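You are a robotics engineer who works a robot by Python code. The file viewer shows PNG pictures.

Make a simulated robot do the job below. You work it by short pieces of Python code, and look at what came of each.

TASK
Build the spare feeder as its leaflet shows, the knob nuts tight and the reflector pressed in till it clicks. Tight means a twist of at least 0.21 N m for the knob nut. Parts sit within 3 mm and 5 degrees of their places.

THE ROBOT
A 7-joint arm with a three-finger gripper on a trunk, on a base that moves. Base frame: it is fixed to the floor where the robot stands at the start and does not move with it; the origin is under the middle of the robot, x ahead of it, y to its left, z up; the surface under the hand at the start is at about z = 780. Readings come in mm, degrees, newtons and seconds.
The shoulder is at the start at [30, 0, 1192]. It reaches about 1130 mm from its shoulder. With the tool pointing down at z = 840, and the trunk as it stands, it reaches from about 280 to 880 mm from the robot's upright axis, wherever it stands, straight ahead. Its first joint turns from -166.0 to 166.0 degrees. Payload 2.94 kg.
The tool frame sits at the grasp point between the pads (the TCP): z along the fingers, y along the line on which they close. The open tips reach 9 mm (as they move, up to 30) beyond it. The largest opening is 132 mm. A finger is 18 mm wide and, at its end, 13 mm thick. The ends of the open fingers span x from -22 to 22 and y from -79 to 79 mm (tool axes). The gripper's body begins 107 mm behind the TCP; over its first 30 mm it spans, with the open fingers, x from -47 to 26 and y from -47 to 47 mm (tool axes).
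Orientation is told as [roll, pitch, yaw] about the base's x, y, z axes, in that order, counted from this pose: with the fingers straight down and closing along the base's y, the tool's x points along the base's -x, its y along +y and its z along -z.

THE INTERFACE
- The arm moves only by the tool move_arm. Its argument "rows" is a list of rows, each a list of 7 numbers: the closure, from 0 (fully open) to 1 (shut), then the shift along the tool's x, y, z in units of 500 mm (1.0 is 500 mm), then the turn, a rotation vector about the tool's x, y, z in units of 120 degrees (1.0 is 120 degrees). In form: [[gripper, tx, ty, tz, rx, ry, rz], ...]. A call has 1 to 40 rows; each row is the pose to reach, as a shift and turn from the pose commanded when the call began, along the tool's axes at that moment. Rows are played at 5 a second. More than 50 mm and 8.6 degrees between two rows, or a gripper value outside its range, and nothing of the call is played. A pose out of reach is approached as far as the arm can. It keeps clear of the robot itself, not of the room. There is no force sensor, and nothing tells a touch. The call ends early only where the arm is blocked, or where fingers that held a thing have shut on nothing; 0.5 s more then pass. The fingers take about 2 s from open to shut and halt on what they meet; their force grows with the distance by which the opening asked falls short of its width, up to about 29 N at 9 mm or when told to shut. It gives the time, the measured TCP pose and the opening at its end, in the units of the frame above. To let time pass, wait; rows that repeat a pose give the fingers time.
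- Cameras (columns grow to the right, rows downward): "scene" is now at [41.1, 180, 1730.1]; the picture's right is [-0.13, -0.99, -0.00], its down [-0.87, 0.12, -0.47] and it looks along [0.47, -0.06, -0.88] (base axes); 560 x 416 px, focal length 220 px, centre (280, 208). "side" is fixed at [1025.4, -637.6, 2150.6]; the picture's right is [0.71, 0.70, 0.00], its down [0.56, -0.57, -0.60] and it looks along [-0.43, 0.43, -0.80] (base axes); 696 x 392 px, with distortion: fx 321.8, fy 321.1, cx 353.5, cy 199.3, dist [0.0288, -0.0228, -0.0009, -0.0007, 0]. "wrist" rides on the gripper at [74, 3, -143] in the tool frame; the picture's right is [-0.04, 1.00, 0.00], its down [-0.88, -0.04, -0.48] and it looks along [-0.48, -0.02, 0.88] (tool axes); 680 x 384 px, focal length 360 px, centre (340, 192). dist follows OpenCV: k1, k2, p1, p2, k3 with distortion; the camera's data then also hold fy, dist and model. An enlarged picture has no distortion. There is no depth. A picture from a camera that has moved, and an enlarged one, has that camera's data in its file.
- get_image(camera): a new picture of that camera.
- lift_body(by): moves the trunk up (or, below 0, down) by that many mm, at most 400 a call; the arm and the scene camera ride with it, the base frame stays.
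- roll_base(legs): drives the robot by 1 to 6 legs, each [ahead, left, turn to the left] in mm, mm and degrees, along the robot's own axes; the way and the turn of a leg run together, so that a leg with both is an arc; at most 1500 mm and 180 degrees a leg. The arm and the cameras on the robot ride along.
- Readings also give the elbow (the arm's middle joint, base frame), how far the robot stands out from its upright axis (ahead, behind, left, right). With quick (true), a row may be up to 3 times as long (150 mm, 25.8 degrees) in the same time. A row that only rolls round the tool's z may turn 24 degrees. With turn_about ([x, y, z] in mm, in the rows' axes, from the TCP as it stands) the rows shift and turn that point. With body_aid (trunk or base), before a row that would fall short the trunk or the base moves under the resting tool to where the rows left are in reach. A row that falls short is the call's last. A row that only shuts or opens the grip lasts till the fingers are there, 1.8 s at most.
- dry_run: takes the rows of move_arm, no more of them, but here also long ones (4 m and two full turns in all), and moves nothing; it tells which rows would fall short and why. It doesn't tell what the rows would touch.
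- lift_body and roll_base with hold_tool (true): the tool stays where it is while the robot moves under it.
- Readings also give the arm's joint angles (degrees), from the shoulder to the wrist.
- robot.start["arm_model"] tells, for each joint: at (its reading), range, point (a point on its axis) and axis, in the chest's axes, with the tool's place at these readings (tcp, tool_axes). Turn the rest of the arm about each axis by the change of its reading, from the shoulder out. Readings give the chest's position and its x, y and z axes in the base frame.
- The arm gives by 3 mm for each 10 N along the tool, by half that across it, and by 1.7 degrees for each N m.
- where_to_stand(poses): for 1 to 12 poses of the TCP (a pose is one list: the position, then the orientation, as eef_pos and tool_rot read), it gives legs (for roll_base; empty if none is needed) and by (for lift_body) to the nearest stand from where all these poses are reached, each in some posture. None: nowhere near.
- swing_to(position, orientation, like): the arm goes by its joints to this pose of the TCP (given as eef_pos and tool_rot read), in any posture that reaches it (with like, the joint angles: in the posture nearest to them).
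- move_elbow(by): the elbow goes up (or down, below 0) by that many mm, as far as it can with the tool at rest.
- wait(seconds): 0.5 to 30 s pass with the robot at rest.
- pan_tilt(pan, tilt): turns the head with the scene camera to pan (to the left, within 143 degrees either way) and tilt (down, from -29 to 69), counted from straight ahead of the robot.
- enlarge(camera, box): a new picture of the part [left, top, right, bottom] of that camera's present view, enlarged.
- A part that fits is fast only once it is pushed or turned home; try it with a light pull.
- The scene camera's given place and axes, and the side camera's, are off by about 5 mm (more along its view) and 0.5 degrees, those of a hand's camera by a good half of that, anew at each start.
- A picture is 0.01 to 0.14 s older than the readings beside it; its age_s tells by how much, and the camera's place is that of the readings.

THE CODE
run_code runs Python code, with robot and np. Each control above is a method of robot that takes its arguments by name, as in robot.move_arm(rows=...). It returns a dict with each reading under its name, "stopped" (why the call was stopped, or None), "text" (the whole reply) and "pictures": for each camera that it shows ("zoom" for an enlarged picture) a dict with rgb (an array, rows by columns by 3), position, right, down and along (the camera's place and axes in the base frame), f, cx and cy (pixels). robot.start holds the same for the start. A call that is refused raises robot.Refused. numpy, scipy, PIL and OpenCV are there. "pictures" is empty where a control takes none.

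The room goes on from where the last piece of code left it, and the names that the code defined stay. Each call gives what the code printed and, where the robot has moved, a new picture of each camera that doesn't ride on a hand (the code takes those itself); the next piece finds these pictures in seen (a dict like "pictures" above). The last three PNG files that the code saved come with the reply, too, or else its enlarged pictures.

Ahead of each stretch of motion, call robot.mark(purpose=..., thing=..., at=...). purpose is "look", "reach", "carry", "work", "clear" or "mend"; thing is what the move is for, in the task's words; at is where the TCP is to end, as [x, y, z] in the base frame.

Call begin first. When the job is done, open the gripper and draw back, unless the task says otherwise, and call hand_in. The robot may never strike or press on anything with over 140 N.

Request:
begin()

```text
The code runs in /workdir/runs/start0.
clock: 0.0
eef_pos: [419.8, -239.4, 1099.3]
tool_rot: [-0.1, 0.0, 0.0]
width: 132.2
joint angles: [31.8, -2.7, 24.9, 108.2, 0.1, 49.5, -31.8]
elbow: [126.0, -58.8, 1606.8]
trunk travel left (down, up): [-255.0, 285.0]
robot x, y, heading: [-2.5, -0.1, 0.0]
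stands out: [485.0, 270.0, 272.0, 328.0]
chest position: [2.2, -0.9, 1191.6]
chest axes: [[1.0, 0.0, -0.003], [0.0, 1.0, 0.0006], [0.003, -0.0006, 1.0]]
head pan, tilt: [-7.7, 61.5]
at 0 s; pictures: scene, side
```

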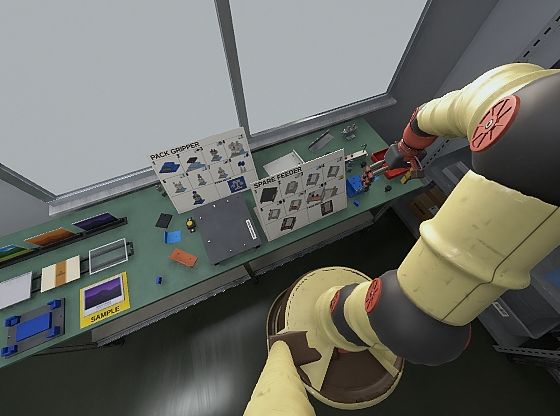

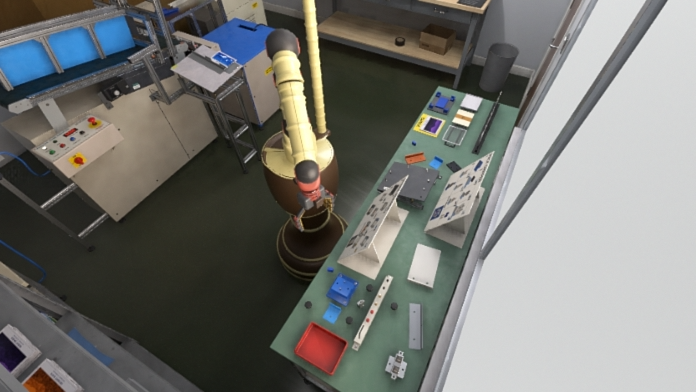

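```python
print(robot.start.keys())
print(robot.start['arm_model'])
from PIL import Image
def save(p,name): Image.fromarray(np.asarray(p['rgb']).astype(np.uint8)).save(name)
def zoom(cam,box,name=None):
    r=robot.enlarge(camera=cam,box=box); p=r['pictures']['zoom']
    if name: save(p,name)
    return p
z1=zoom('scene',[245,140,355,245],'a.png')
z2=zoom('scene',[140,120,270,290],'b.png')
z3=zoom('side',[270,230,450,392],'c.png')
print(z1['rgb'].shape, {k:v for k,v in z1.items() if k!='rgb'})
```

```text
dict_keys(['stopped', 'text', 'clock', 'eef_pos', 'tool_rot', 'width', 'joint angles', 'elbow', 'trunk travel left (down, up)', 'robot x, y, heading', 'stands out', 'chest position', 'chest axes', 'head pan, tilt', 'pictures', 'arm_model'])
{'at': [31.76, -2.7, 24.94, 108.16, 0.07, 49.5, -31.81], 'range': [[-164.0, 164.0], [-84.0, 118.0], [-26.0, 95.0], [2.0, 147.0], [-164.0, 164.0], [-115.0, 115.0], [-172.0, 172.0]], 'point': [[27.0, 0.6, -176.8], [26.5, 0.7, 1.2], [16.8, 6.4, 224.5], [120.9, -58.4, 416.0], [229.5, -125.5, 362.4], [411.8, -238.1, 181.1], [412.1, -238.2, 111.1]], 'axis': [[0.003, -0.0006, -1.0], [0.5264, 0.8502, 0.0011], [0.5264, 0.8502, 0.0011], [0.5264, 0.8502, 0.0011], [0.6493, -0.4012, -0.646], [0.5271, 0.8498, 0.002], [0.0049, -0.0007, -1.0]], 'slides': [False, False, False, False, False, False, False], 'tcp': [413.1, -238.3, -86.9], 'tool_axes': [[-1.0, 0.0, -0.0049], [0.0, 1.0, -0.0007], [0.0049, -0.0007, -1.0]]}
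(416, 560, 3) {'position': array([  41.1,  180. , 1730.1]), 'right': array([-1.345e-01, -9.909e-01, -2.000e-04]), 'down': array([-0.8726,  0.1185, -0.4738]), 'along': array([ 0.4695, -0.0636, -0.8807]), 'f': 869.6, 'cx': 200.8, 'cy': 269.4, 'age_s': 0.025}
at 0 s; pictures: a.png, b.png, c.png
```

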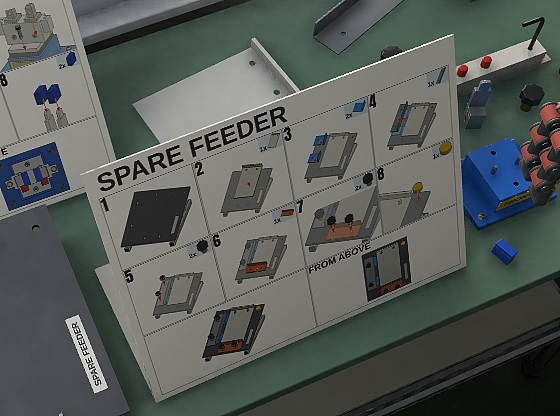

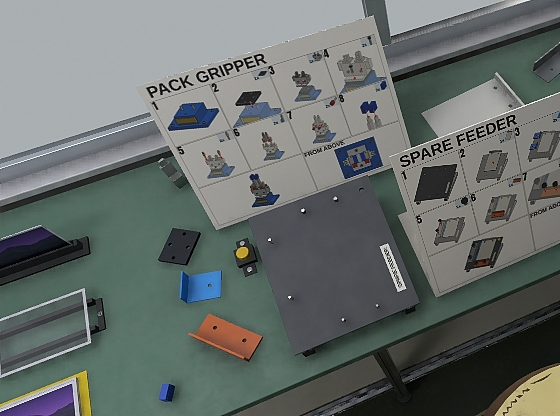

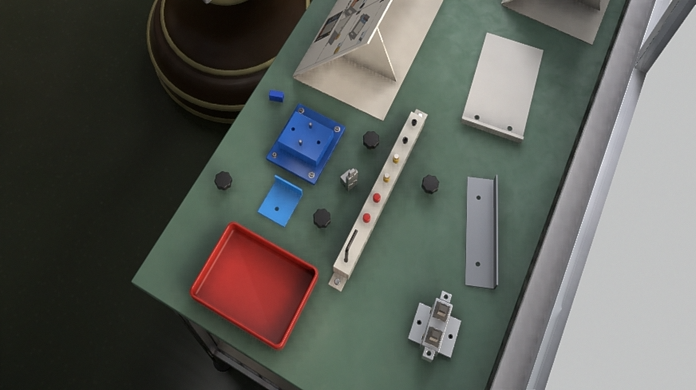

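```python
z1=zoom('scene',[252,170,302,207],'a.png')
z2=zoom('scene',[298,155,348,192],'b.png')
z3=zoom('scene',[258,193,308,230],'c.png')
```

```text
at 0 s; pictures: a.png, b.png, c.png
```

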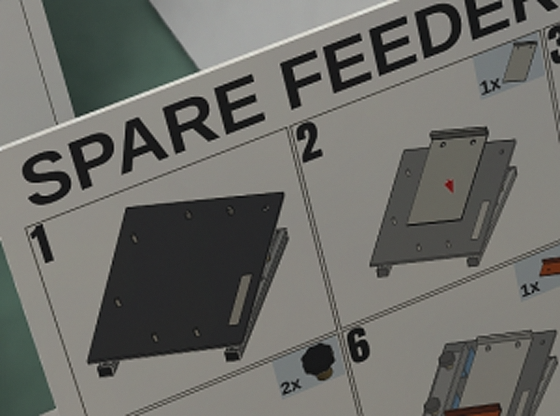

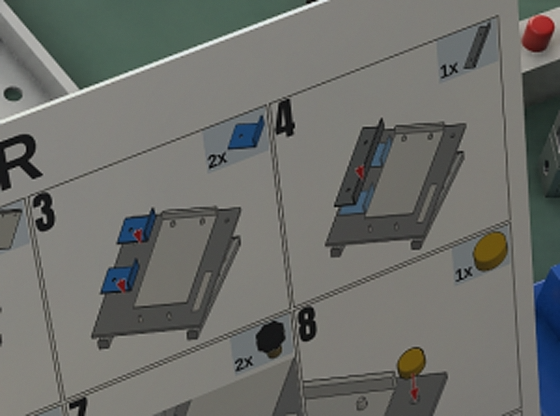

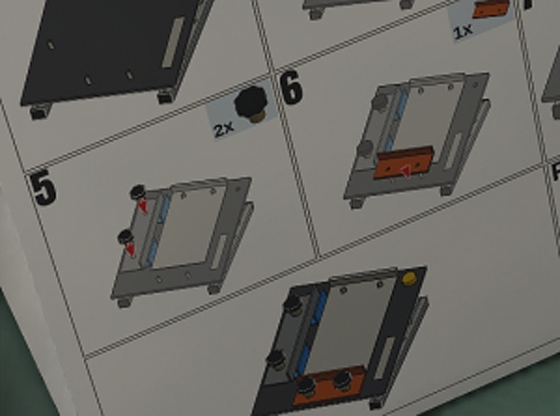

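```python
z1=zoom('scene',[298,176,348,213],'a.png')
z2=zoom('scene',[300,193,345,226],'b.png')
z3=zoom('scene',[265,207,310,240],'c.png')
```

```text
at 0 s; pictures: a.png, b.png, c.png
```

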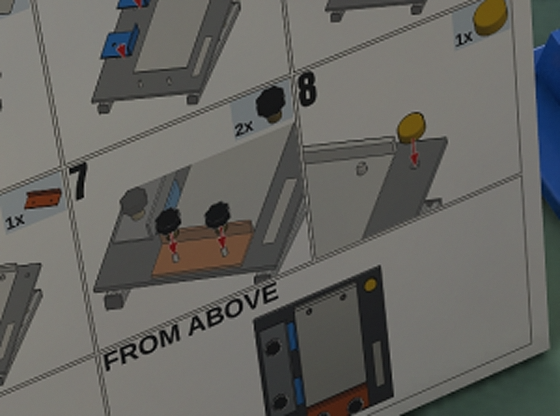

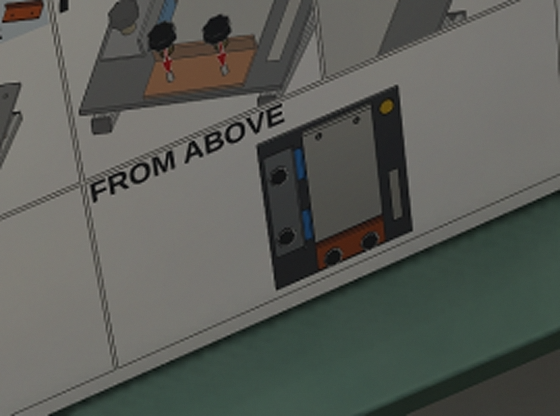

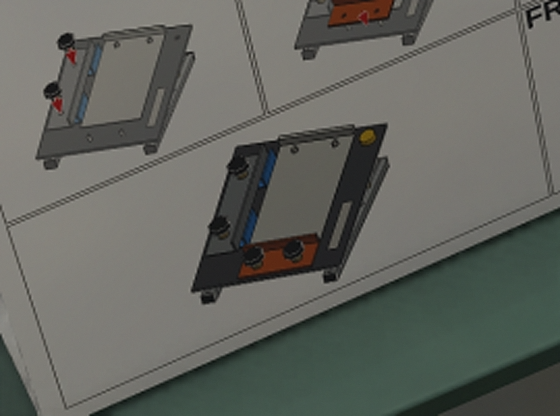

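```python
zA=zoom('scene',[180,190,280,270],'a.png')
zB=zoom('side',[365,145,481,215],'b.png')
zC=zoom('scene',[140,200,233,290],'c.png')
```

```text
at 0 s; pictures: a.png, b.png, c.png
```

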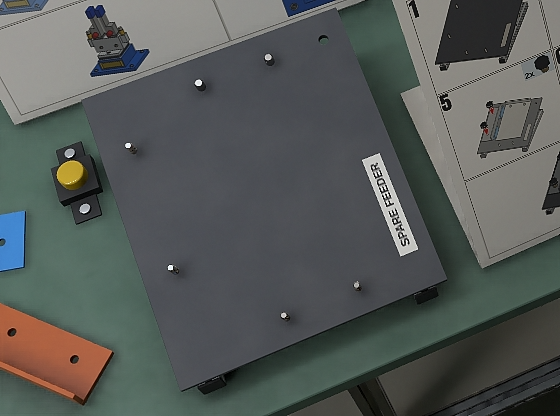

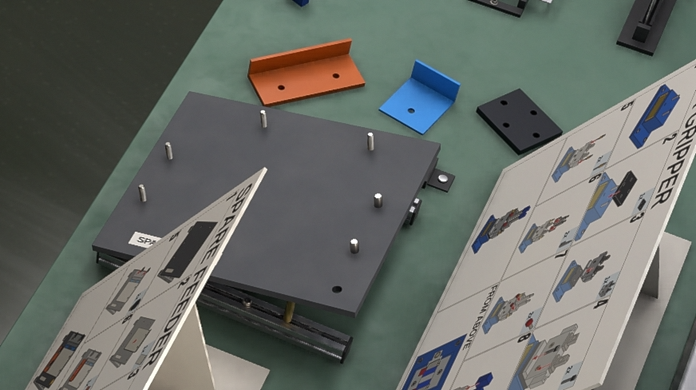

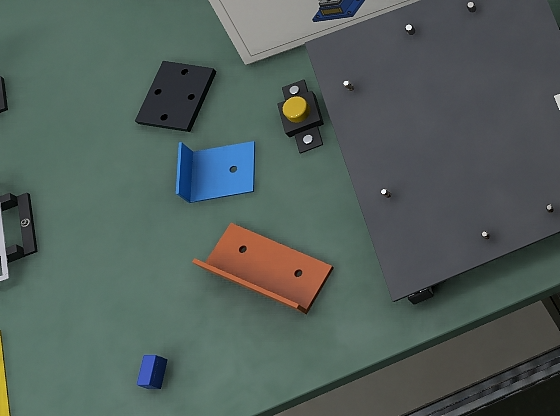

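```python
zD=zoom('side',[295,265,411,330],'a.png')
zE=zoom('side',[370,235,486,300],'b.png')
zF=zoom('side',[360,295,476,360],'c.png')
```

```text
at 0 s; pictures: a.png, b.png, c.png
```

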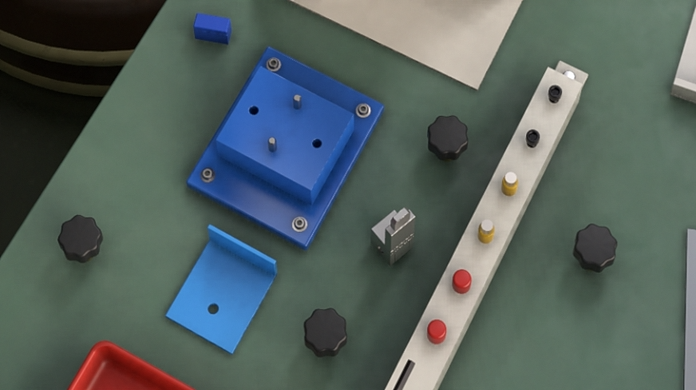

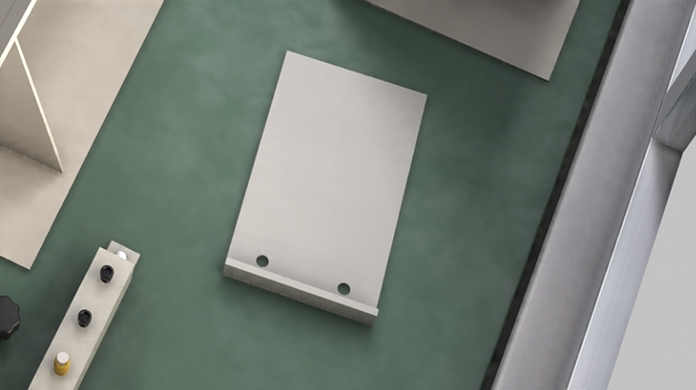

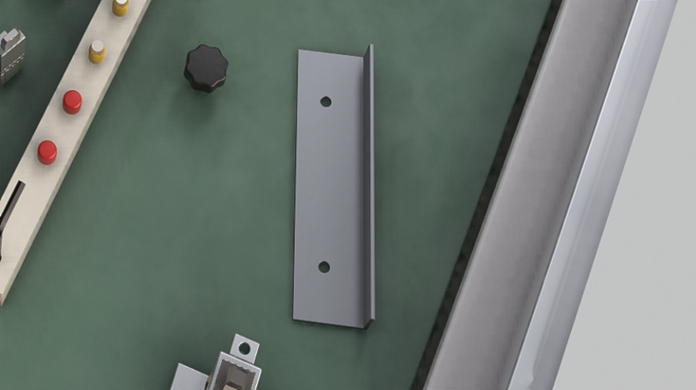

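```python
import cv2
from scipy.spatial.transform import Rotation as Rot
np.set_printoptions(precision=2,suppress=True,linewidth=150)
def ray(p,u,v):
    d=np.array(p['along'])+np.array(p['right'])*(u-p['cx'])/p['f']+np.array(p['down'])*(v-p['cy'])/p.get('fy',p['f'])
    return np.array(p['position'],float),d/np.linalg.norm(d)
def onz(p,u,v,z):
    o,d=ray(p,u,v); return o+d*(z-o[2])/d[2]
def onplane(p,u,v,P0,n):
    o,d=ray(p,u,v); return o+d*((P0-o)@n)/(d@n)
def tri(*obs):
    A=np.zeros((3,3));b=np.zeros(3);rs=[]
    for p,u,v in obs:
        o,d=ray(p,u,v);M=np.eye(3)-np.outer(d,d);A+=M;b+=M@o;rs.append((o,M))
    X=np.linalg.solve(A,b)
    return X,[round(float(np.linalg.norm(M@(X-o))),1) for o,M in rs]
def proj(p,X):
    d=np.array(X,float)-np.array(p['position']);z=d@np.array(p['along'])
    return np.array([p['cx']+p['f']*(d@np.array(p['right']))/z,p['cy']+p.get('fy',p['f'])*(d@np.array(p['down']))/z]).T
for n,a,b in [('corner BL',(180,391),(189,92)),('TL',(82,100),(440,143)),('TR',(337,9),(355,315)),('BR',(446,278),(92,246)),('hole',(323,39),(337,289)),
  ('pinL top',(198,83),(378,196)),('pinR top',(268,58),(354,242)),('studU top',(128,146),(371,134)),('studL top',(171,268),(264,113)),('sB1',(285,316),(168,145)),('sB2',(357,285),(141,187))]:
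    print(n,*tri((zA,*a),(zB,*b)))
for n,a,b in [('or h1',(243,249),(336,76)),('or h2',(298,273),(281,87)),('blue h',(233.5,169),(411,110)),('blue c',(254,141),(423,133)),('blue c2',(254,191),(379,109))]:
    print(n,*tri((zC,*a),(zB,*b)))
r=robot.get_image(camera='wrist'); w0=r['pictures']['wrist']; save(w0,'a.png'); print({k:v for k,v in w0.items() if k!='rgb'}); print(r['text'])
print(zB.keys())
```

```text
corner BL [295.34 429.42 828.66] [2.0, 2.0]
TL [538.28 500.82 883.08] [0.2, 0.2]
TR [603.69 284.25 877.03] [0.7, 0.7]
BR [360.06 212.83 825.95] [2.8, 2.8]
hole [574.37 297.49 876.29] [1.3, 1.3]
pinL top [538.39 402.5  887.71] [0.9, 0.9]
pinR top [555.66 343.74 886.41] [0.9, 0.9]
studU top [486.83 459.25 888.42] [0.2, 0.2]
studL top [385.45 429.04 864.65] [0.6, 0.6]
sB1 [338.52 342.65 849.61] [1.2, 1.2]
sB2 [355.95 283.96 849.68] [2.0, 2.0]
or h1 [372.84 578.14 798.84] [0.6, 0.6]
or h2 [342.32 525.08 799.44] [1.1, 1.1]
blue h [456.61 595.4  796.39] [0.2, 0.2]
blue c [484.26 578.18 795.83] [0.1, 0.1]
blue c2 [431.59 574.52 794.89] [0.1, 0.1]
{'position': array([ 346.2, -234.6, 1241.6]), 'right': array([ 0.04,  1.  , -0.  ]), 'down': array([ 0.88, -0.04,  0.47]), 'along': array([ 0.47, -0.02, -0.88]), 'f': 360.2, 'cx': 340.0, 'cy': 192.0, 'age_s': 0.044}
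taken
dict_keys(['position', 'right', 'down', 'along', 'f', 'cx', 'cy', 'age_s', 'rgb'])
at 0 s; pictures: a.png
```

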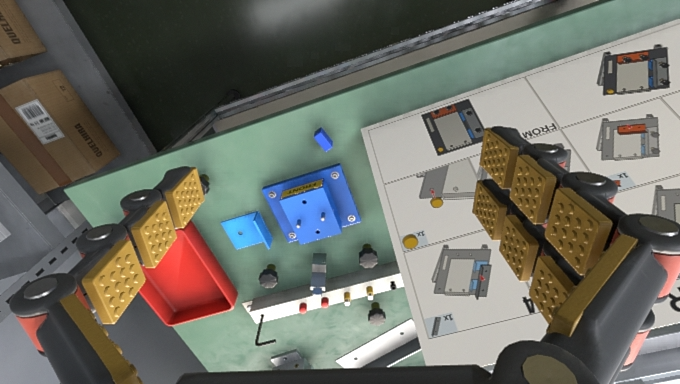

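```python
def rot180(p,name): Image.fromarray(np.asarray(p['rgb'])[::-1,::-1].astype(np.uint8)).save(name)
rot180(zoom('wrist',[395,92,515,160]),'a.png')
rot180(zoom('wrist',[405,238,525,306]),'b.png')
rot180(zoom('wrist',[560,35,680,103]),'c.png')
```

```text
at 0 s; pictures: a.png, b.png, c.png
```

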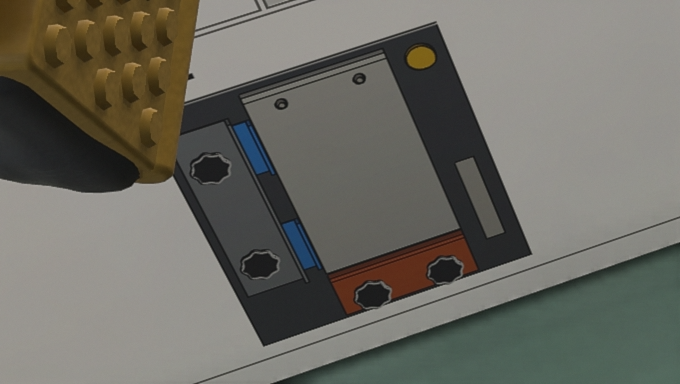

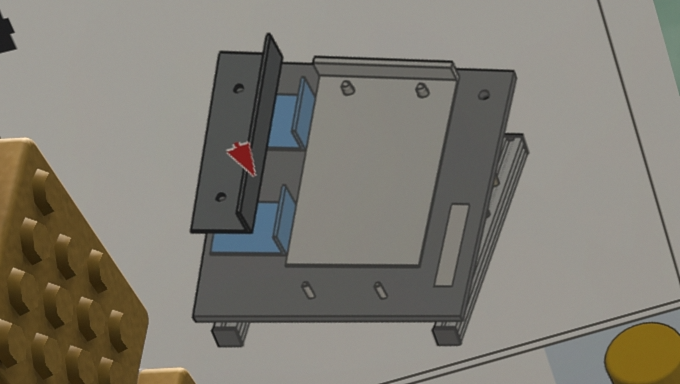

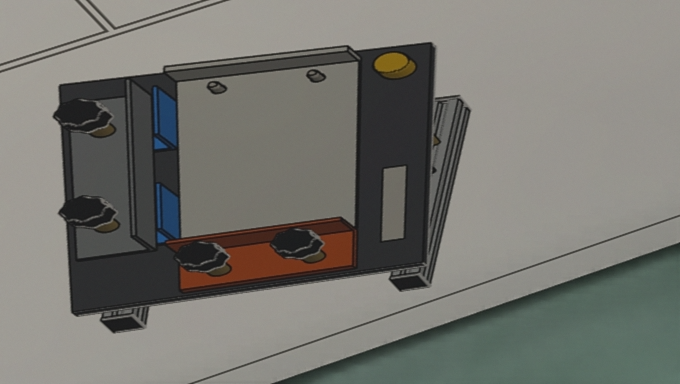

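```python
wA=zoom('wrist',[200,190,400,303],'a.png')
wB=zoom('wrist',[250,270,450,383],'b.png')
rot180(zoom('wrist',[560,105,680,173]),'c.png')
```

```text
at 0 s; pictures: a.png, b.png, c.png
```

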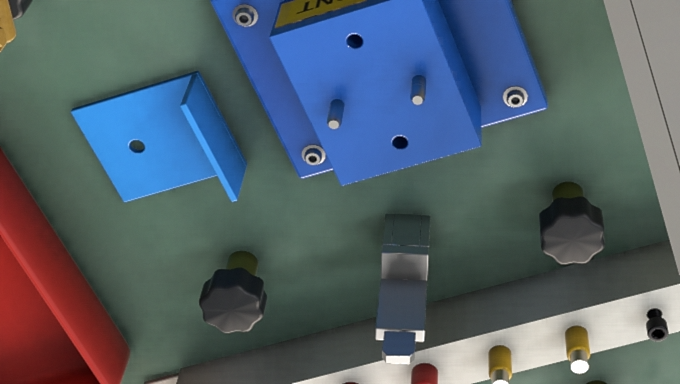

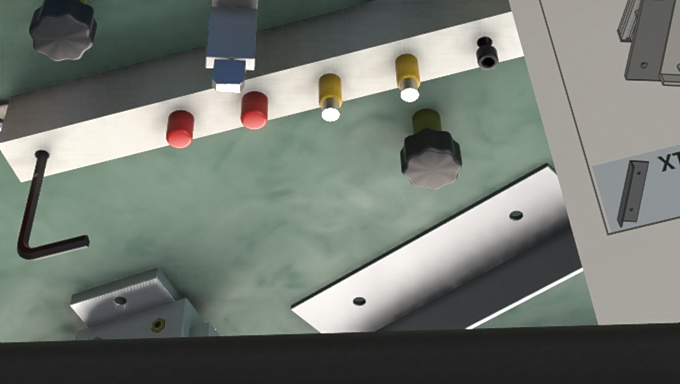

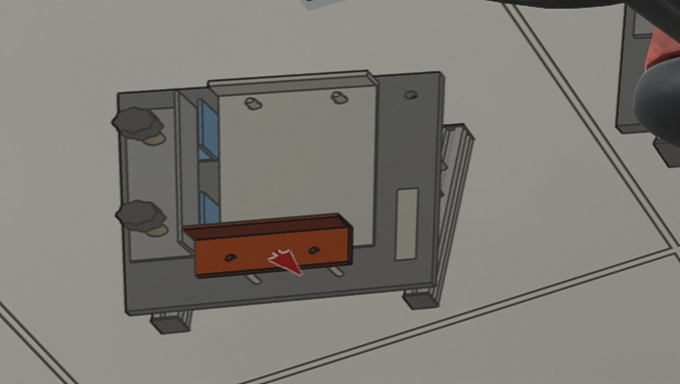

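```python
zG=zoom('scene',[245,125,338,194],'a.png')
zH=zoom('scene',[315,115,408,184],'b.png')
zI=zoom('side',[325,140,525,290],'c.png')
```

```text
at 0 s; pictures: a.png, b.png, c.png
```

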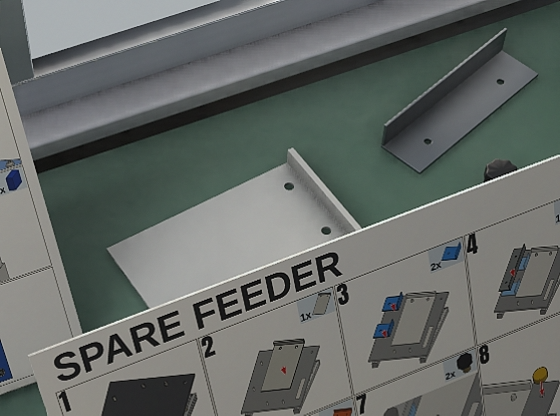

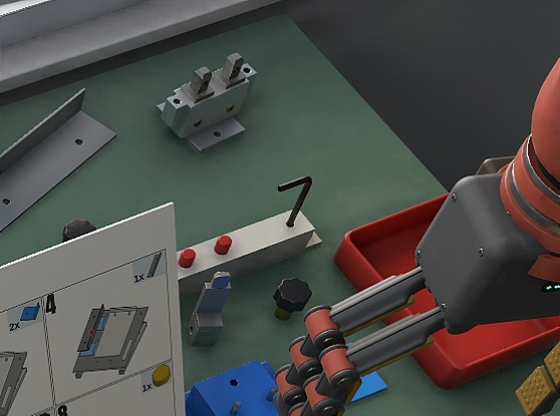

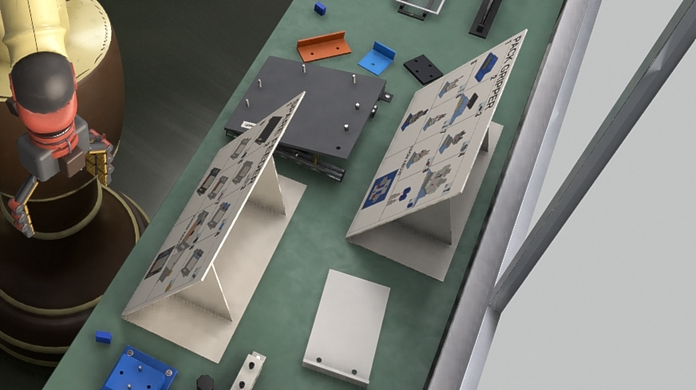

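```python
zJ=zoom('scene',[240,140,370,245],'a.png')
zK=zoom('scene',[140,120,270,217],'b.png')
zL=zoom('scene',[335,140,428,209],'c.png')
```

```text
at 0 s; pictures: a.png, b.png, c.png
```

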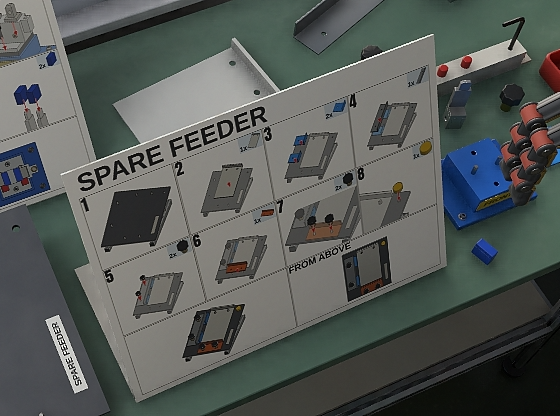

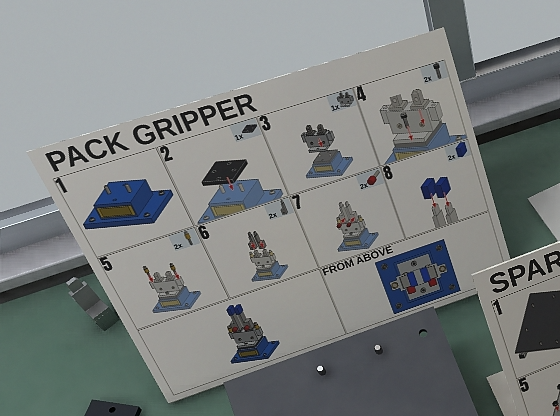

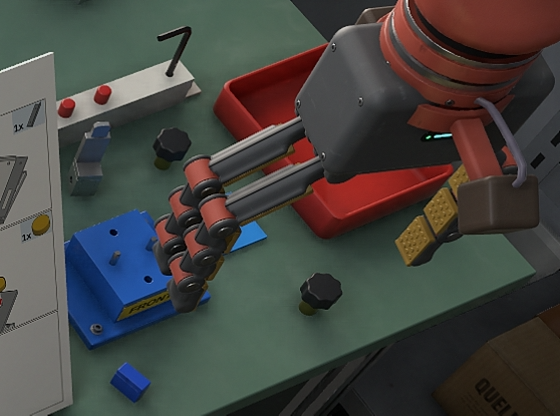

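```python
from scipy.optimize import least_squares
for z in (zA,zC,zG,zH,zJ,zK,zL): z['cam']='scene'
for z in (zB,zD,zE,zF,zI): z['cam']='side'
for z in (wA,wB,w0): z['cam']='wrist'
OBS={
'BL':[(zA,180,391),(zB,189,92)],'TL':[(zA,82,100),(zB,440,143)],'TR':[(zA,337,9),(zB,355,315)],'BR':[(zA,446,278),(zB,92,246)],'hole':[(zA,323,39),(zB,337,289)],
'pinL':[(zA,198,83),(zB,378,196)],'pinR':[(zA,268,58),(zB,354,242)],'sU':[(zA,128,146),(zB,371,134)],'sL':[(zA,171,268),(zB,264,113)],'sB1':[(zA,285,316),(zB,168,145)],'sB2':[(zA,357,285),(zB,141,187)],
'oh1':[(zC,243,249),(zB,336,76)],'oh2':[(zC,298,273),(zB,281,87)],'b1h':[(zC,233.5,169),(zB,411,110)],'b1c':[(zC,254,141),(zB,423,133)],'b1c2':[(zC,254,191),(zB,379,109)],
'wh1':[(zG,289,186.5),(zE,343.5,289)],'wh2':[(zG,326,230.5),(zE,262.5,261)],'wc1':[(zG,106,249),(zE,427,95)],
'gh1':[(zG,427.5,141),(zF,325.5,101),(wB,516,215.5)],'gh2':[(zG,500,81.5),(zF,324,267),(wB,359,301)],
'gc1':[(zG,421,171),(zF,299,50),(wB,548,166)],'gc2':[(zG,537,73),(zF,293,319),(wB,291,308)],
'b2h':[(zD,213,308.5),(wA,136.5,146)],'b2c1':[(zD,166,316),(wA,72,109),(zL,267,237)],'b2c2':[(zD,233,353),(wA,124,202)],
'k1':[(zD,325,330),(wA,233,304),(zL,172,143)],'k2':[(zD,448,135),(wA,573,235)],'k3':[(zD,596,245),(wB,431,163)],'k4':[(zD,80,236),(zL,321,289)],
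'red1':[(zD,437,329),(wB,180,136),(zH,224,242)],'red2':[(zD,462,278),(wB,254,117),(zH,188,254)],
'y1':[(zD,486,225),(wB,331,114)],'y2':[(zD,510,177),(wB,410,95)],
'bh1':[(zD,253.5,110.5),(wA,354.5,40.5),(zL,148,279)],'bh2':[(zD,317,143.5),(wA,400,142),(zL,113.5,232.5)],
'L1tl':[(zJ,60,173),(zI,305,91)],'L1tr':[(zJ,434,34),(zI,201,279)],'L1br':[(zJ,446,266),(zI,122,316),(w0,361,128)],
'L2tl':[(zK,26,151),(zI,527,29)],'L2tr':[(zK,443,28),(zI,461,194)],
}
def adj(p,x):
    R=Rot.from_rotvec(np.radians(x[3:6])).as_matrix();q=dict(p)
    q['position']=np.array(p['position'])+x[:3]
    for k in('right','down','along'): q[k]=R@np.array(p[k])
    return q
cams=['scene','side','wrist'];names=list(OBS)
X0=np.array([tri(*OBS[n])[0] for n in names])
def res(x):
    r=[];P=x[18:].reshape(-1,3)
    for i,n in enumerate(names):
        for p,u,v in OBS[n]:
            c=cams.index(p['cam']);r+=list((proj(adj(p,x[6*c:6*c+6]),P[i])-[u,v])/1.0)
    for c,s in enumerate([1,1,.55]): r+=list(x[6*c:6*c+3]/(4*s))+list(x[6*c+3:6*c+6]/(.35*s))
    g=lambda n:P[names.index(n)][2]
    r+=[(g('b1h')-g('b2h'))/.3,(g('b1c')-g('b2c1'))/.3,(g('gh1')-g('gh2'))/.3,(g('gh1')-g('b2h')-1)/1,(g('oh1')-g('b2h')-2)/1.5,(g('wh1')-g('b2h'))/1.5]
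    return np.array(r)
s=least_squares(res,np.r_[np.zeros(18),X0.ravel()],loss='soft_l1')
CAM0=s.x[:18].reshape(3,6);print(CAM0,np.abs(s.fun).max(),s.fun.std())
PT=dict(zip(names,s.x[18:].reshape(-1,3)))
for n in names: print(n,PT[n])
```

```text
[[-4.51  0.81  0.96  0.06  0.1  -0.03]
 [ 0.45  2.32 -1.42 -0.2  -0.11 -0.23]
 [ 0.82 -0.92  0.12  0.02 -0.08 -0.04]] 1.395331654811443 0.3259288351194521
BL [295.68 437.96 810.25]
TL [542.03 508.7  867.3 ]
TR [607.28 288.25 863.72]
BR [360.85 216.96 811.03]
hole [577.76 301.81 862.66]
pinL [541.84 408.65 872.96]
pinR [559.07 348.83 872.35]
sU [489.87 466.66 872.63]
sL [387.06 436.62 847.8 ]
sB1 [339.25 348.88 833.15]
sB2 [356.86 289.15 834.15]
oh1 [374.41 589.06 779.31]
oh2 [343.37 535.25 779.88]
b1h [459.42 605.94 777.53]
b1c [487.48 588.6  776.39]
b1c2 [434.02 584.89 775.77]
wh1 [863.48  -4.89 777.28]
wh2 [806.83 -29.87 777.42]
wc1 [813.48 172.47 776.63]
gh1 [ 900.35 -145.33  778.36]
gh2 [ 967.52 -232.79  778.32]
gc1 [ 864.18 -129.88  777.83]
gc2 [ 973.22 -272.2   777.38]
b2h [ 663.17 -405.64  777.53]
b2c1 [ 642.8  -431.86  776.36]
b2c2 [ 694.64 -416.92  777.9 ]
k1 [ 735.14 -366.39  804.91]
k2 [ 701.32 -207.52  805.49]
k3 [ 828.73 -194.17  805.18]
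k4 [ 567.56 -441.05  804.59]
red1 [ 791.02 -315.82  817.74]
red2 [ 780.07 -279.42  818.26]
y1 [ 769.38 -243.06  828.17]
y2 [ 758.65 -206.55  828.71]
bh1 [ 590.86 -295.31  814.7 ]
bh2 [ 640.95 -280.68  814.63]
L1tl [ 521.7   232.02 1041.53]
L1tr [ 644.48 -169.57 1041.97]
L1br [ 502.08 -214.13  778.61]
L2tl [ 720.71  643.48 1040.67]
L2tr [ 836.75  239.16 1037.29]
at 0 s; pictures: none, as the robot has not moved
```

```python
R0=np.diag([-1.,1,-1])
def rpy2R(r): return Rot.from_euler('xyz',r,degrees=True).as_matrix()@R0
def R2rpy(R): return Rot.from_matrix(R@R0.T).as_euler('xyz',degrees=True)
ST=robot.start
Pt=np.array(ST['eef_pos']);Rt=rpy2R(ST['tool_rot'])
print((np.array(w0['position'])-Pt)@Rt,[np.round(np.array(w0[k])@Rt,4).tolist() for k in('right','down','along')])
def A(p): 
    c=cams.index(p['cam']);return adj(p,CAM0[c])
def zoomc(cam,box,name=None):
    p=zoom(cam,box,name);p['cam']=cam;return p
def drawpts(p,segs,name,col=(0,255,0),scale=1):
    im=np.ascontiguousarray(np.asarray(p['rgb']).astype(np.uint8))
    if scale!=1: im=cv2.resize(im,None,fx=scale,fy=scale,interpolation=cv2.INTER_CUBIC)
    for s in segs:
        uv=proj(p,np.array(s))*scale; cv2.polylines(im,[np.round(uv*16).astype(np.int32)],False,col,1,cv2.LINE_AA,4)
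    Image.fromarray(im).save(name)
def boxsegs(lo,hi):
    S=[]
    for z in(lo[2],hi[2]): S.append([[lo[0],lo[1],z],[hi[0],lo[1],z],[hi[0],hi[1],z],[lo[0],hi[1],z],[lo[0],lo[1],z]])
    for x in(lo[0],hi[0]):
        for y in(lo[1],hi[1]): S.append([[x,y,lo[2]],[x,y,hi[2]]])
    return S
def circ(r,z,c=(0,0)): t=np.linspace(0,2*np.pi,49);return np.c_[c[0]+r*np.cos(t),c[1]+r*np.sin(t),z+0*t]
S=boxsegs([-47,-47,-175],[26,47,-107])+boxsegs([58,-22,-172],[100,25,-135])+[circ(42,-200),circ(45,-230),circ(52,-268)]+boxsegs([-22,66,-10],[22,79,9])+boxsegs([-9,-79,-10],[9,-66,9])
SW=[np.array(s)@Rt.T+Pt for s in S]
p1=zoomc('scene',[350,90,480,200]);p2=zoomc('side',[230,145,400,240])
drawpts(A(p1),SW,'a.png',scale=2);drawpts(A(p2),SW,'b.png',scale=2)
th=np.radians(16.4);ea=np.array([np.cos(th),np.sin(th),0]);eb=np.array([-np.sin(th),np.cos(th),0])
ab=lambda X:np.array([X@ea,X@eb,X[2]])
for p,u,v in[(zC,255,415),(zC,560,298),(zL,538,274),(zG,300,100),(zH,283,14)]: print(ab(onz(A(p),u,v,775)))
for n in('L1tl','L1tr','L1br','L2tl','L2tr','BL','TL','TR','BR','hole','pinL','pinR','sU','sL','sB1','sB2'):print(n,ab(PT[n]))
for u,v in[(218,362),(307,185),(232,321),(285,215),(345,238),(443,282)]: print(ab(onz(A(zI),u,v,777)))
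```

```text
[  73.6     4.55 -142.31] [[-0.0442, 0.9991, -0.0014], [-0.8795, -0.0395, -0.4743], [-0.4739, -0.0198, 0.8803]]
[371.82 482.68 775.  ]
[358.37 198.74 775.  ]
[ 366.48 -788.12  775.  ]
[ 923.18 -307.04  775.  ]
[ 936.02 -787.07  775.  ]
L1tl [ 565.99   75.28 1041.53]
L1tr [ 570.38 -344.63 1041.97]
L1br [ 421.2  -347.18  778.61]
L2tl [ 873.07  413.81 1040.67]
L2tr [ 870.23   -6.82 1037.29]
BL [407.3  336.66 810.25]
TL [663.6  334.97 867.3 ]
TR [663.95 105.06 863.72]
BR [407.42 106.25 811.03]
hole [639.46 126.41 862.66]
pinL [635.18 239.04 872.96]
pinR [634.81 176.79 872.35]
sU [601.69 309.37 872.63]
sL [494.59 309.57 847.8 ]
sB1 [423.95 238.9  833.15]
sB2 [423.98 176.63 834.15]
[ 612.8  -342.41  777.  ]
[606.98  77.25 777.  ]
[ 601.17 -261.1   777.  ]
[596.21  -9.13 777.  ]
[717.88  -3.32 777.  ]
[910.72  -7.36 777.  ]
at 0 s; pictures: a.png, b.png
```

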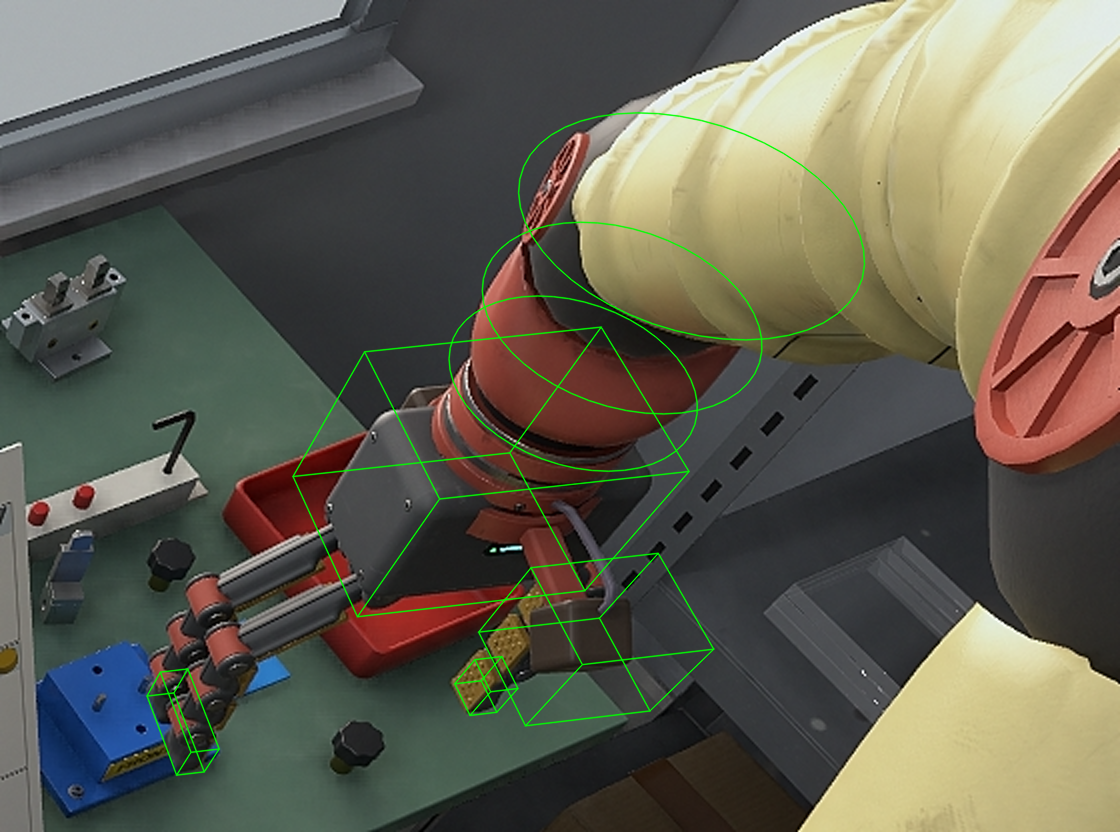

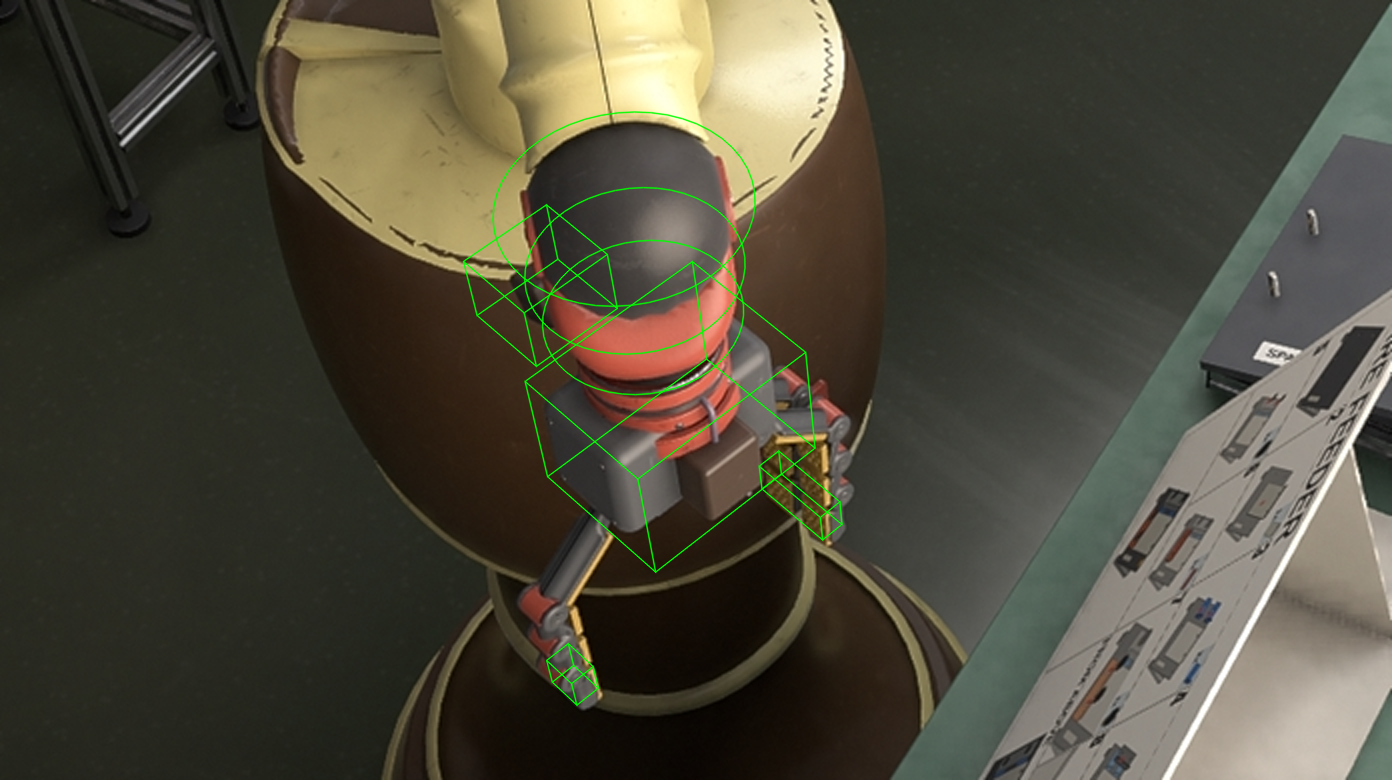

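```python
T2=lambda *o: tri(*[(A(p),u,v) for p,u,v in o])
print('wear fl top',T2((zG,288,150),(zE,379,310)),T2((zG,293,148),(zE,377,316)))
print('guide fl top',T2((zG,385,124),(zF,372,44)),T2((zG,506,28),(zF,373,319)))
print('blue1 top',T2((zC,180,143),(zB,461,85)),T2((zC,177,194),(zB,417,60)))
print('orange top',T2((zC,194,261),(zB,351,40)),T2((zC,298,307),(zB,248,60)))
print('blue2 top',T2((zD,210,226),(wA,183,105)),T2((zD,275,262),(wA,237,200)))
ra=lambda a,b,z: ea*a+eb*b+np.array([0,0,z])
print(robot.where_to_stand(poses=[[945,-178,825,0,0,-52],[457,640,820,0,0,4],[842,-32,815,0,0,24],[568,-441,820,0,0,0],[357,289,870,0,0,0]]))
```

```text
wear fl top (array([893.4 ,  -7.63, 793.65]), [0.5, 0.5]) (array([895.05, -12.57, 793.9 ]), [0.6, 0.6])
guide fl top (array([ 901.42, -100.81,  805.69]), [0.0, 0.0]) (array([1010.72, -243.64,  804.44]), [0.3, 0.3])
blue1 top (array([484.62, 650.91, 799.64]), [0.2, 0.2]) (array([430.85, 647.82, 800.24]), [0.4, 0.4])
orange top (array([362.37, 625.6 , 797.93]), [0.1, 0.1]) (array([304.58, 525.1 , 800.35]), [0.9, 0.9])
blue2 top (array([ 626.24, -372.67,  802.64]), [0.4, 0.4]) (array([ 677.19, -357.41,  802.31]), [0.5, 0.5])
{'stopped': None, 'text': 'legs: [[150.0, -75.0, 0.0]]\nby: 0.0', 'legs': [[150.0, -75.0, 0.0]], 'by': 0.0, 'pictures': {}}
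at 0 s; pictures: scene, side
```

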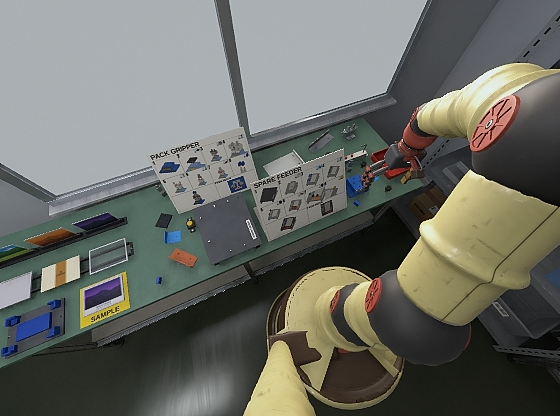

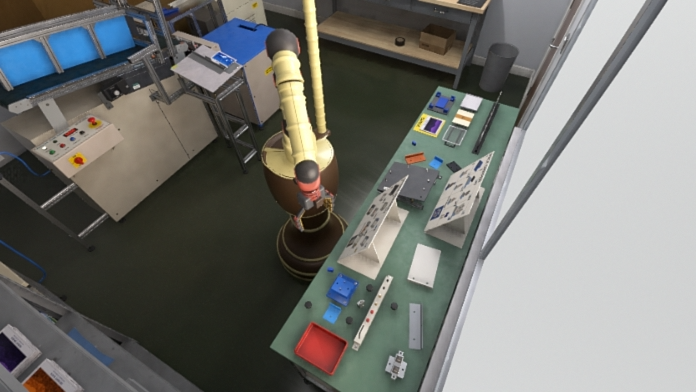

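```python
from scipy.spatial.transform import Slerp
LOG=[]
class S_: pass
C=S_(); C.P=Pt.copy();C.R=Rt.copy();C.g=0.
def upd(r,show=True):
    C.mP=np.array(r['eef_pos'],float);C.mR=rpy2R(r['tool_rot']);C.r=r;C.w=r['width'];C.q=r['joint angles']
    LOG.append((C.P.copy(),C.R.copy(),C.mP,C.mR,C.w))
    if show:
        print('t',r['clock'],'pos',C.mP,'rot',r['tool_rot'],'w',C.w,'stop',r['stopped'],'| meas-cmd(tool)',(C.mP-C.P)@C.R,np.degrees(Rot.from_matrix(C.R.T@C.mR).as_rotvec()),'q',r['joint angles'])
def resync(): C.P=C.mP.copy();C.R=C.mR.copy()
W2G=lambda w: float(np.clip(1-w/132.,0,1))
def torows(poses):
    return [[float(g),*(((P-C.P)@C.R)/500).tolist(),*(np.degrees(Rot.from_matrix(C.R.T@R).as_rotvec())/120).tolist()] for P,R,g in poses]
def play(poses,show=True):
    for i in range(0,len(poses),40):
        ch=poses[i:i+40];r=robot.move_arm(rows=torows(ch))
        C.P,C.R,C.g=ch[-1][0].copy(),ch[-1][1].copy(),ch[-1][2];upd(r,show)
        if r['stopped']: print(r['text']);break
    return r
def plan(pts,R1=None,g1=None,v=45,w=8,blend=60,rspan=(0,1),gspan=(0,1),ramp=(2,3),Rfun=None):
    pts=[C.P]+[np.array(p,float) for p in pts];R1=C.R if R1 is None else R1;g1=C.g if g1 is None else g1
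    D=[pts[0]]
    def line(b):
        a=D[-1];n=max(2,int(np.linalg.norm(b-a)/.5));D.extend(a+(b-a)*t for t in np.linspace(0,1,n+1)[1:])
    for i in range(1,len(pts)-1):
        a,b,c=pts[i-1:i+2];la,lc=np.linalg.norm(a-b),np.linalg.norm(c-b);bl=blend[i-1] if np.ndim(blend) else blend
        p0=b+(a-b)/la*min(bl,la/2);p2=b+(c-b)/lc*min(bl,lc/2);line(p0)
        D.extend((1-t)**2*p0+2*t*(1-t)*b+t*t*p2 for t in np.linspace(0,1,100)[1:])
    line(pts[-1]);D=np.array(D);s=np.r_[0,np.cumsum(np.linalg.norm(np.diff(D,axis=0),axis=1))];L=s[-1]
    u=s/L if L>1e-6 else np.linspace(0,1,len(s))
    fr=lambda u,sp:np.clip((u-sp[0])/(sp[1]-sp[0]),0,1)
    rv=Rot.from_matrix(C.R.T@R1).as_rotvec();ang=np.degrees(np.linalg.norm(rv));Rs=C.R.copy()
    Rf=Rfun or (lambda f:Rs@Rot.from_rotvec(rv*f).as_matrix())
    c=np.r_[0,np.cumsum(np.maximum(np.diff(s)/v,np.diff(fr(u,rspan))*ang/w))+1e-9*np.arange(1,len(s))]
    N=1
    while True:
        sp=np.minimum(1,np.minimum((np.arange(N)+1)/(ramp[0]+1),(N-np.arange(N))/(ramp[1]+1)))
        if sp.sum()>=c[-1]:break
        N+=1
    cc=np.cumsum(sp)/sp.sum()*c[-1];uu=np.interp(cc,c,u)
    return [(np.array([np.interp(x,u,D[:,k]) for k in range(3)]),Rf(fr(x,rspan)),C.g+(g1-C.g)*fr(x,gspan)) for x in uu]
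def go(*a,**k): return play(plan(*a,**k))
def grip(g,n=1): return play([(C.P,C.R,g)]*n)
PICS=[]
def wpic(box=None,name=None):
    p=robot.get_image(camera='wrist')['pictures']['wrist'] if box is None else robot.enlarge(camera='wrist',box=[int(round(b)) for b in box])['pictures']['zoom']
    p.update(cam='wrist',P=C.P.copy(),R=C.R.copy(),mP=C.mP.copy(),mR=C.mR.copy(),w=C.w,k=len(LOG));PICS.append(p)
    if name: save(p,name)
    return p
for p in (w0,wA,wB): p.update(P=Pt,R=Rt,mP=Pt,mR=Rt,w=132,k=0)
robot.mark(purpose='reach',thing='wear sheet of the spare feeder',at=[842,-33,880])
r=robot.roll_base(legs=[[105,-110,0]]);upd(r);resync();print(r['text'])
```

```text
t 2.1 pos [ 523.4 -350.4 1099.4] rot [0.0, 0.0, 0.1] w 132.2 stop None | meas-cmd(tool) [-103.6  -111.      0.09] [-0.1 -0.  -0.1] q [31.8, -2.7, 25.0, 108.2, 0.1, 49.5, -31.8]
clock: 2.1
eef_pos: [523.4, -350.4, 1099.4]
tool_rot: [0.0, 0.0, 0.1]
width: 132.2
joint angles: [31.8, -2.7, 25.0, 108.2, 0.1, 49.5, -31.8]
elbow: [230.8, -172.7, 1606.5]
trunk travel left (down, up): [-255.0, 285.0]
robot x, y, heading: [103.2, -111.8, 0.0]
stands out: [485.0, 273.0, 272.0, 328.0]
chest position: [107.4, -112.0, 1190.2]
chest axes: [[1.0, 0.0016, -0.0029], [-0.0016, 1.0, 0.0005], [0.0029, -0.0005, 1.0]]
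head pan, tilt: [-7.7, 61.5]
at 2 s; pictures: scene, side
```

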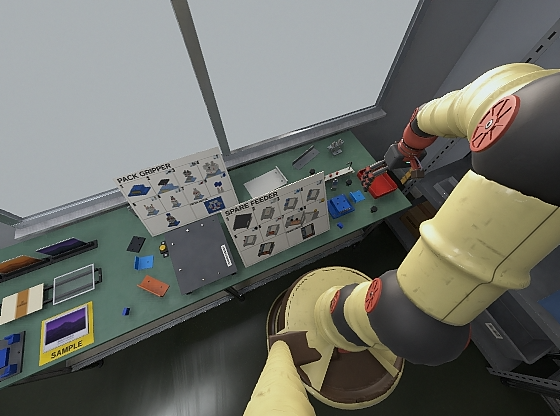

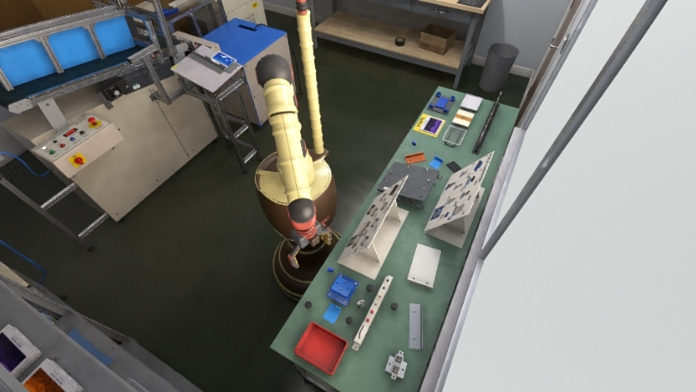

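```python
def mosaic(k=3):
    full=wpic();W,H=680,384;im=np.zeros((H*k,W*k,3),np.uint8)
    q=dict(full);q['f']=full['f']*k;q['cx']=full['cx']*k;q['cy']=full['cy']*k
    bw=int(np.ceil(W/k/2)*2)+4;bh=int(np.ceil(H/k))+3
    for i in range(k):
        for j in range(k):
            x0=int(round((W-bw)*i/(k-1)));y0=int(round((H-bh)*j/(k-1)))
            p=robot.enlarge(camera='wrist',box=[x0,y0,x0+bw,y0+bh])['pictures']['zoom']
            s=q['f']/p['f'];M=np.array([[s,0,q['cx']-.5-s*(p['cx']-.5)],[0,s,q['cy']-.5-s*(p['cy']-.5)]])
            a=cv2.warpAffine(np.asarray(p['rgb']).astype(np.uint8),M,(W*k,H*k),flags=cv2.INTER_CUBIC,borderMode=cv2.BORDER_REPLICATE)
            m=cv2.warpAffine(np.ones(p['rgb'].shape[:2],np.uint8),M,(W*k,H*k),flags=cv2.INTER_NEAREST)>0
            im[m]=a[m]
    q['rgb']=im;return q
M1=mosaic();save(M1,'a.png')
def camtool(p): return (np.array(p['position'])-p['mP'])@p['mR'],[np.round(np.array(p[k])@p['mR'],4).tolist() for k in('right','down','along')]
print(camtool(M1))
ps=plan([[800,-150,1100],[842,-33,990],[842,-33,880]],R1=rpy2R([0,0,23.8]),g1=W2G(30),blend=[110,50],rspan=(0,.8),gspan=(0,.6))
print(len(ps),robot.dry_run(rows=torows(ps))['text'])
for p in ps: print(ab(p[0]))
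```

```text
(array([  72.69,    4.83, -142.8 ]), [[-0.0434, 0.999, 0.0], [-0.8799, -0.0382, -0.4735], [-0.4731, -0.0206, 0.8808]])
16 every row is in reach
[ 417.11 -478.98 1099.43]
[ 445.   -469.09 1099.48]
[ 486.83 -454.26 1099.56]
[ 528.65 -439.43 1099.63]
[ 570.48 -424.6  1099.71]
[ 612.31 -409.77 1099.79]
[ 653.76 -394.06 1098.37]
[ 693.23 -375.2  1091.25]
[ 728.36 -352.71 1076.45]
[ 755.8  -327.13 1053.04]
[ 775.83 -300.32 1023.9 ]
[ 791.93 -278.28  989.27]
[ 798.33 -269.52  946.57]
[ 798.43 -269.39  913.28]
[ 798.43 -269.39  891.09]
[ 798.43 -269.39  880.  ]
at 2 s; pictures: scene, side
```

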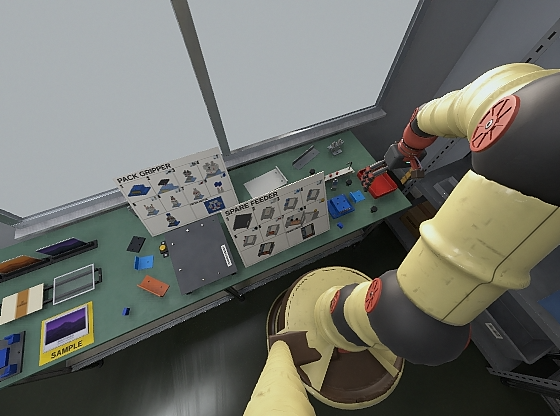

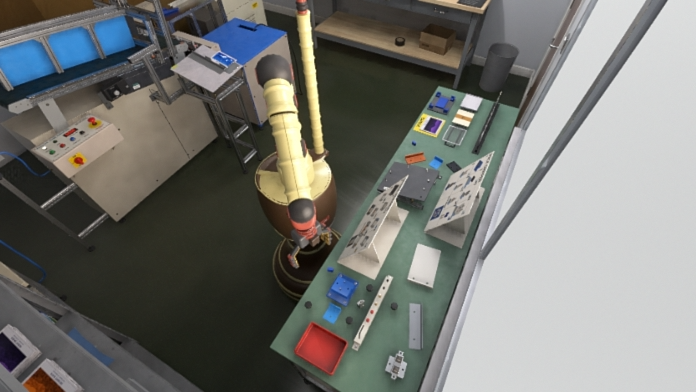

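```python
play(ps);print(C.r['elbow'],C.r['chest position'])
M2=mosaic();w2=wpic(name='a.png');print(camtool(M2))
def wlook(X,name=None,k=6):
    uv=proj(wpic(),X);bw,bh=680/k,384/k
    x0=np.clip(uv[0]-bw/2,0,680-bw);y0=np.clip(uv[1]-bh/2,0,384-bh)
    return wpic([x0,y0,x0+bw,y0+bh],name)
def flook(cam,X,name=None,k=6):
    p=robot.get_image(camera=cam)['pictures'][cam];p['cam']=cam;H,W=p['rgb'].shape[:2]
    uv=proj(A(p),X);bw,bh=W/k,H/k
    x0=np.clip(uv[0]-bw/2,0,W-bw);y0=np.clip(uv[1]-bh/2,0,H-bh)
    return zoomc(cam,[int(round(v)) for v in(x0,y0,x0+bw,y0+bh)],name)
s2=flook('scene',[842,-33,850],'b.png');d2=flook('side',[842,-33,850],'c.png')
save(M1,'/tmp/M1.png');save(M2,'/tmp/M2.png')
```

```text
t 6.3 pos [840.2 -31.3 881.5] rot [0.0, 0.0, 23.8] w 29.7 stop None | meas-cmd(tool) [ 0.96  2.28 -1.5 ] [ 0.  0. -0.] q [-6.2, 43.1, 22.7, 67.5, 0.1, 46.4, -17.6]
[505.5, -69.6, 1409.7] [111.2, -109.5, 1191.0]
(array([  75.27,    2.05, -144.  ]), [[-0.0446, 0.9989, 0.0002], [-0.8787, -0.0391, -0.4757], [-0.4752, -0.0214, 0.8796]])
at 6 s; pictures: scene, side, a.png, b.png, c.png
```

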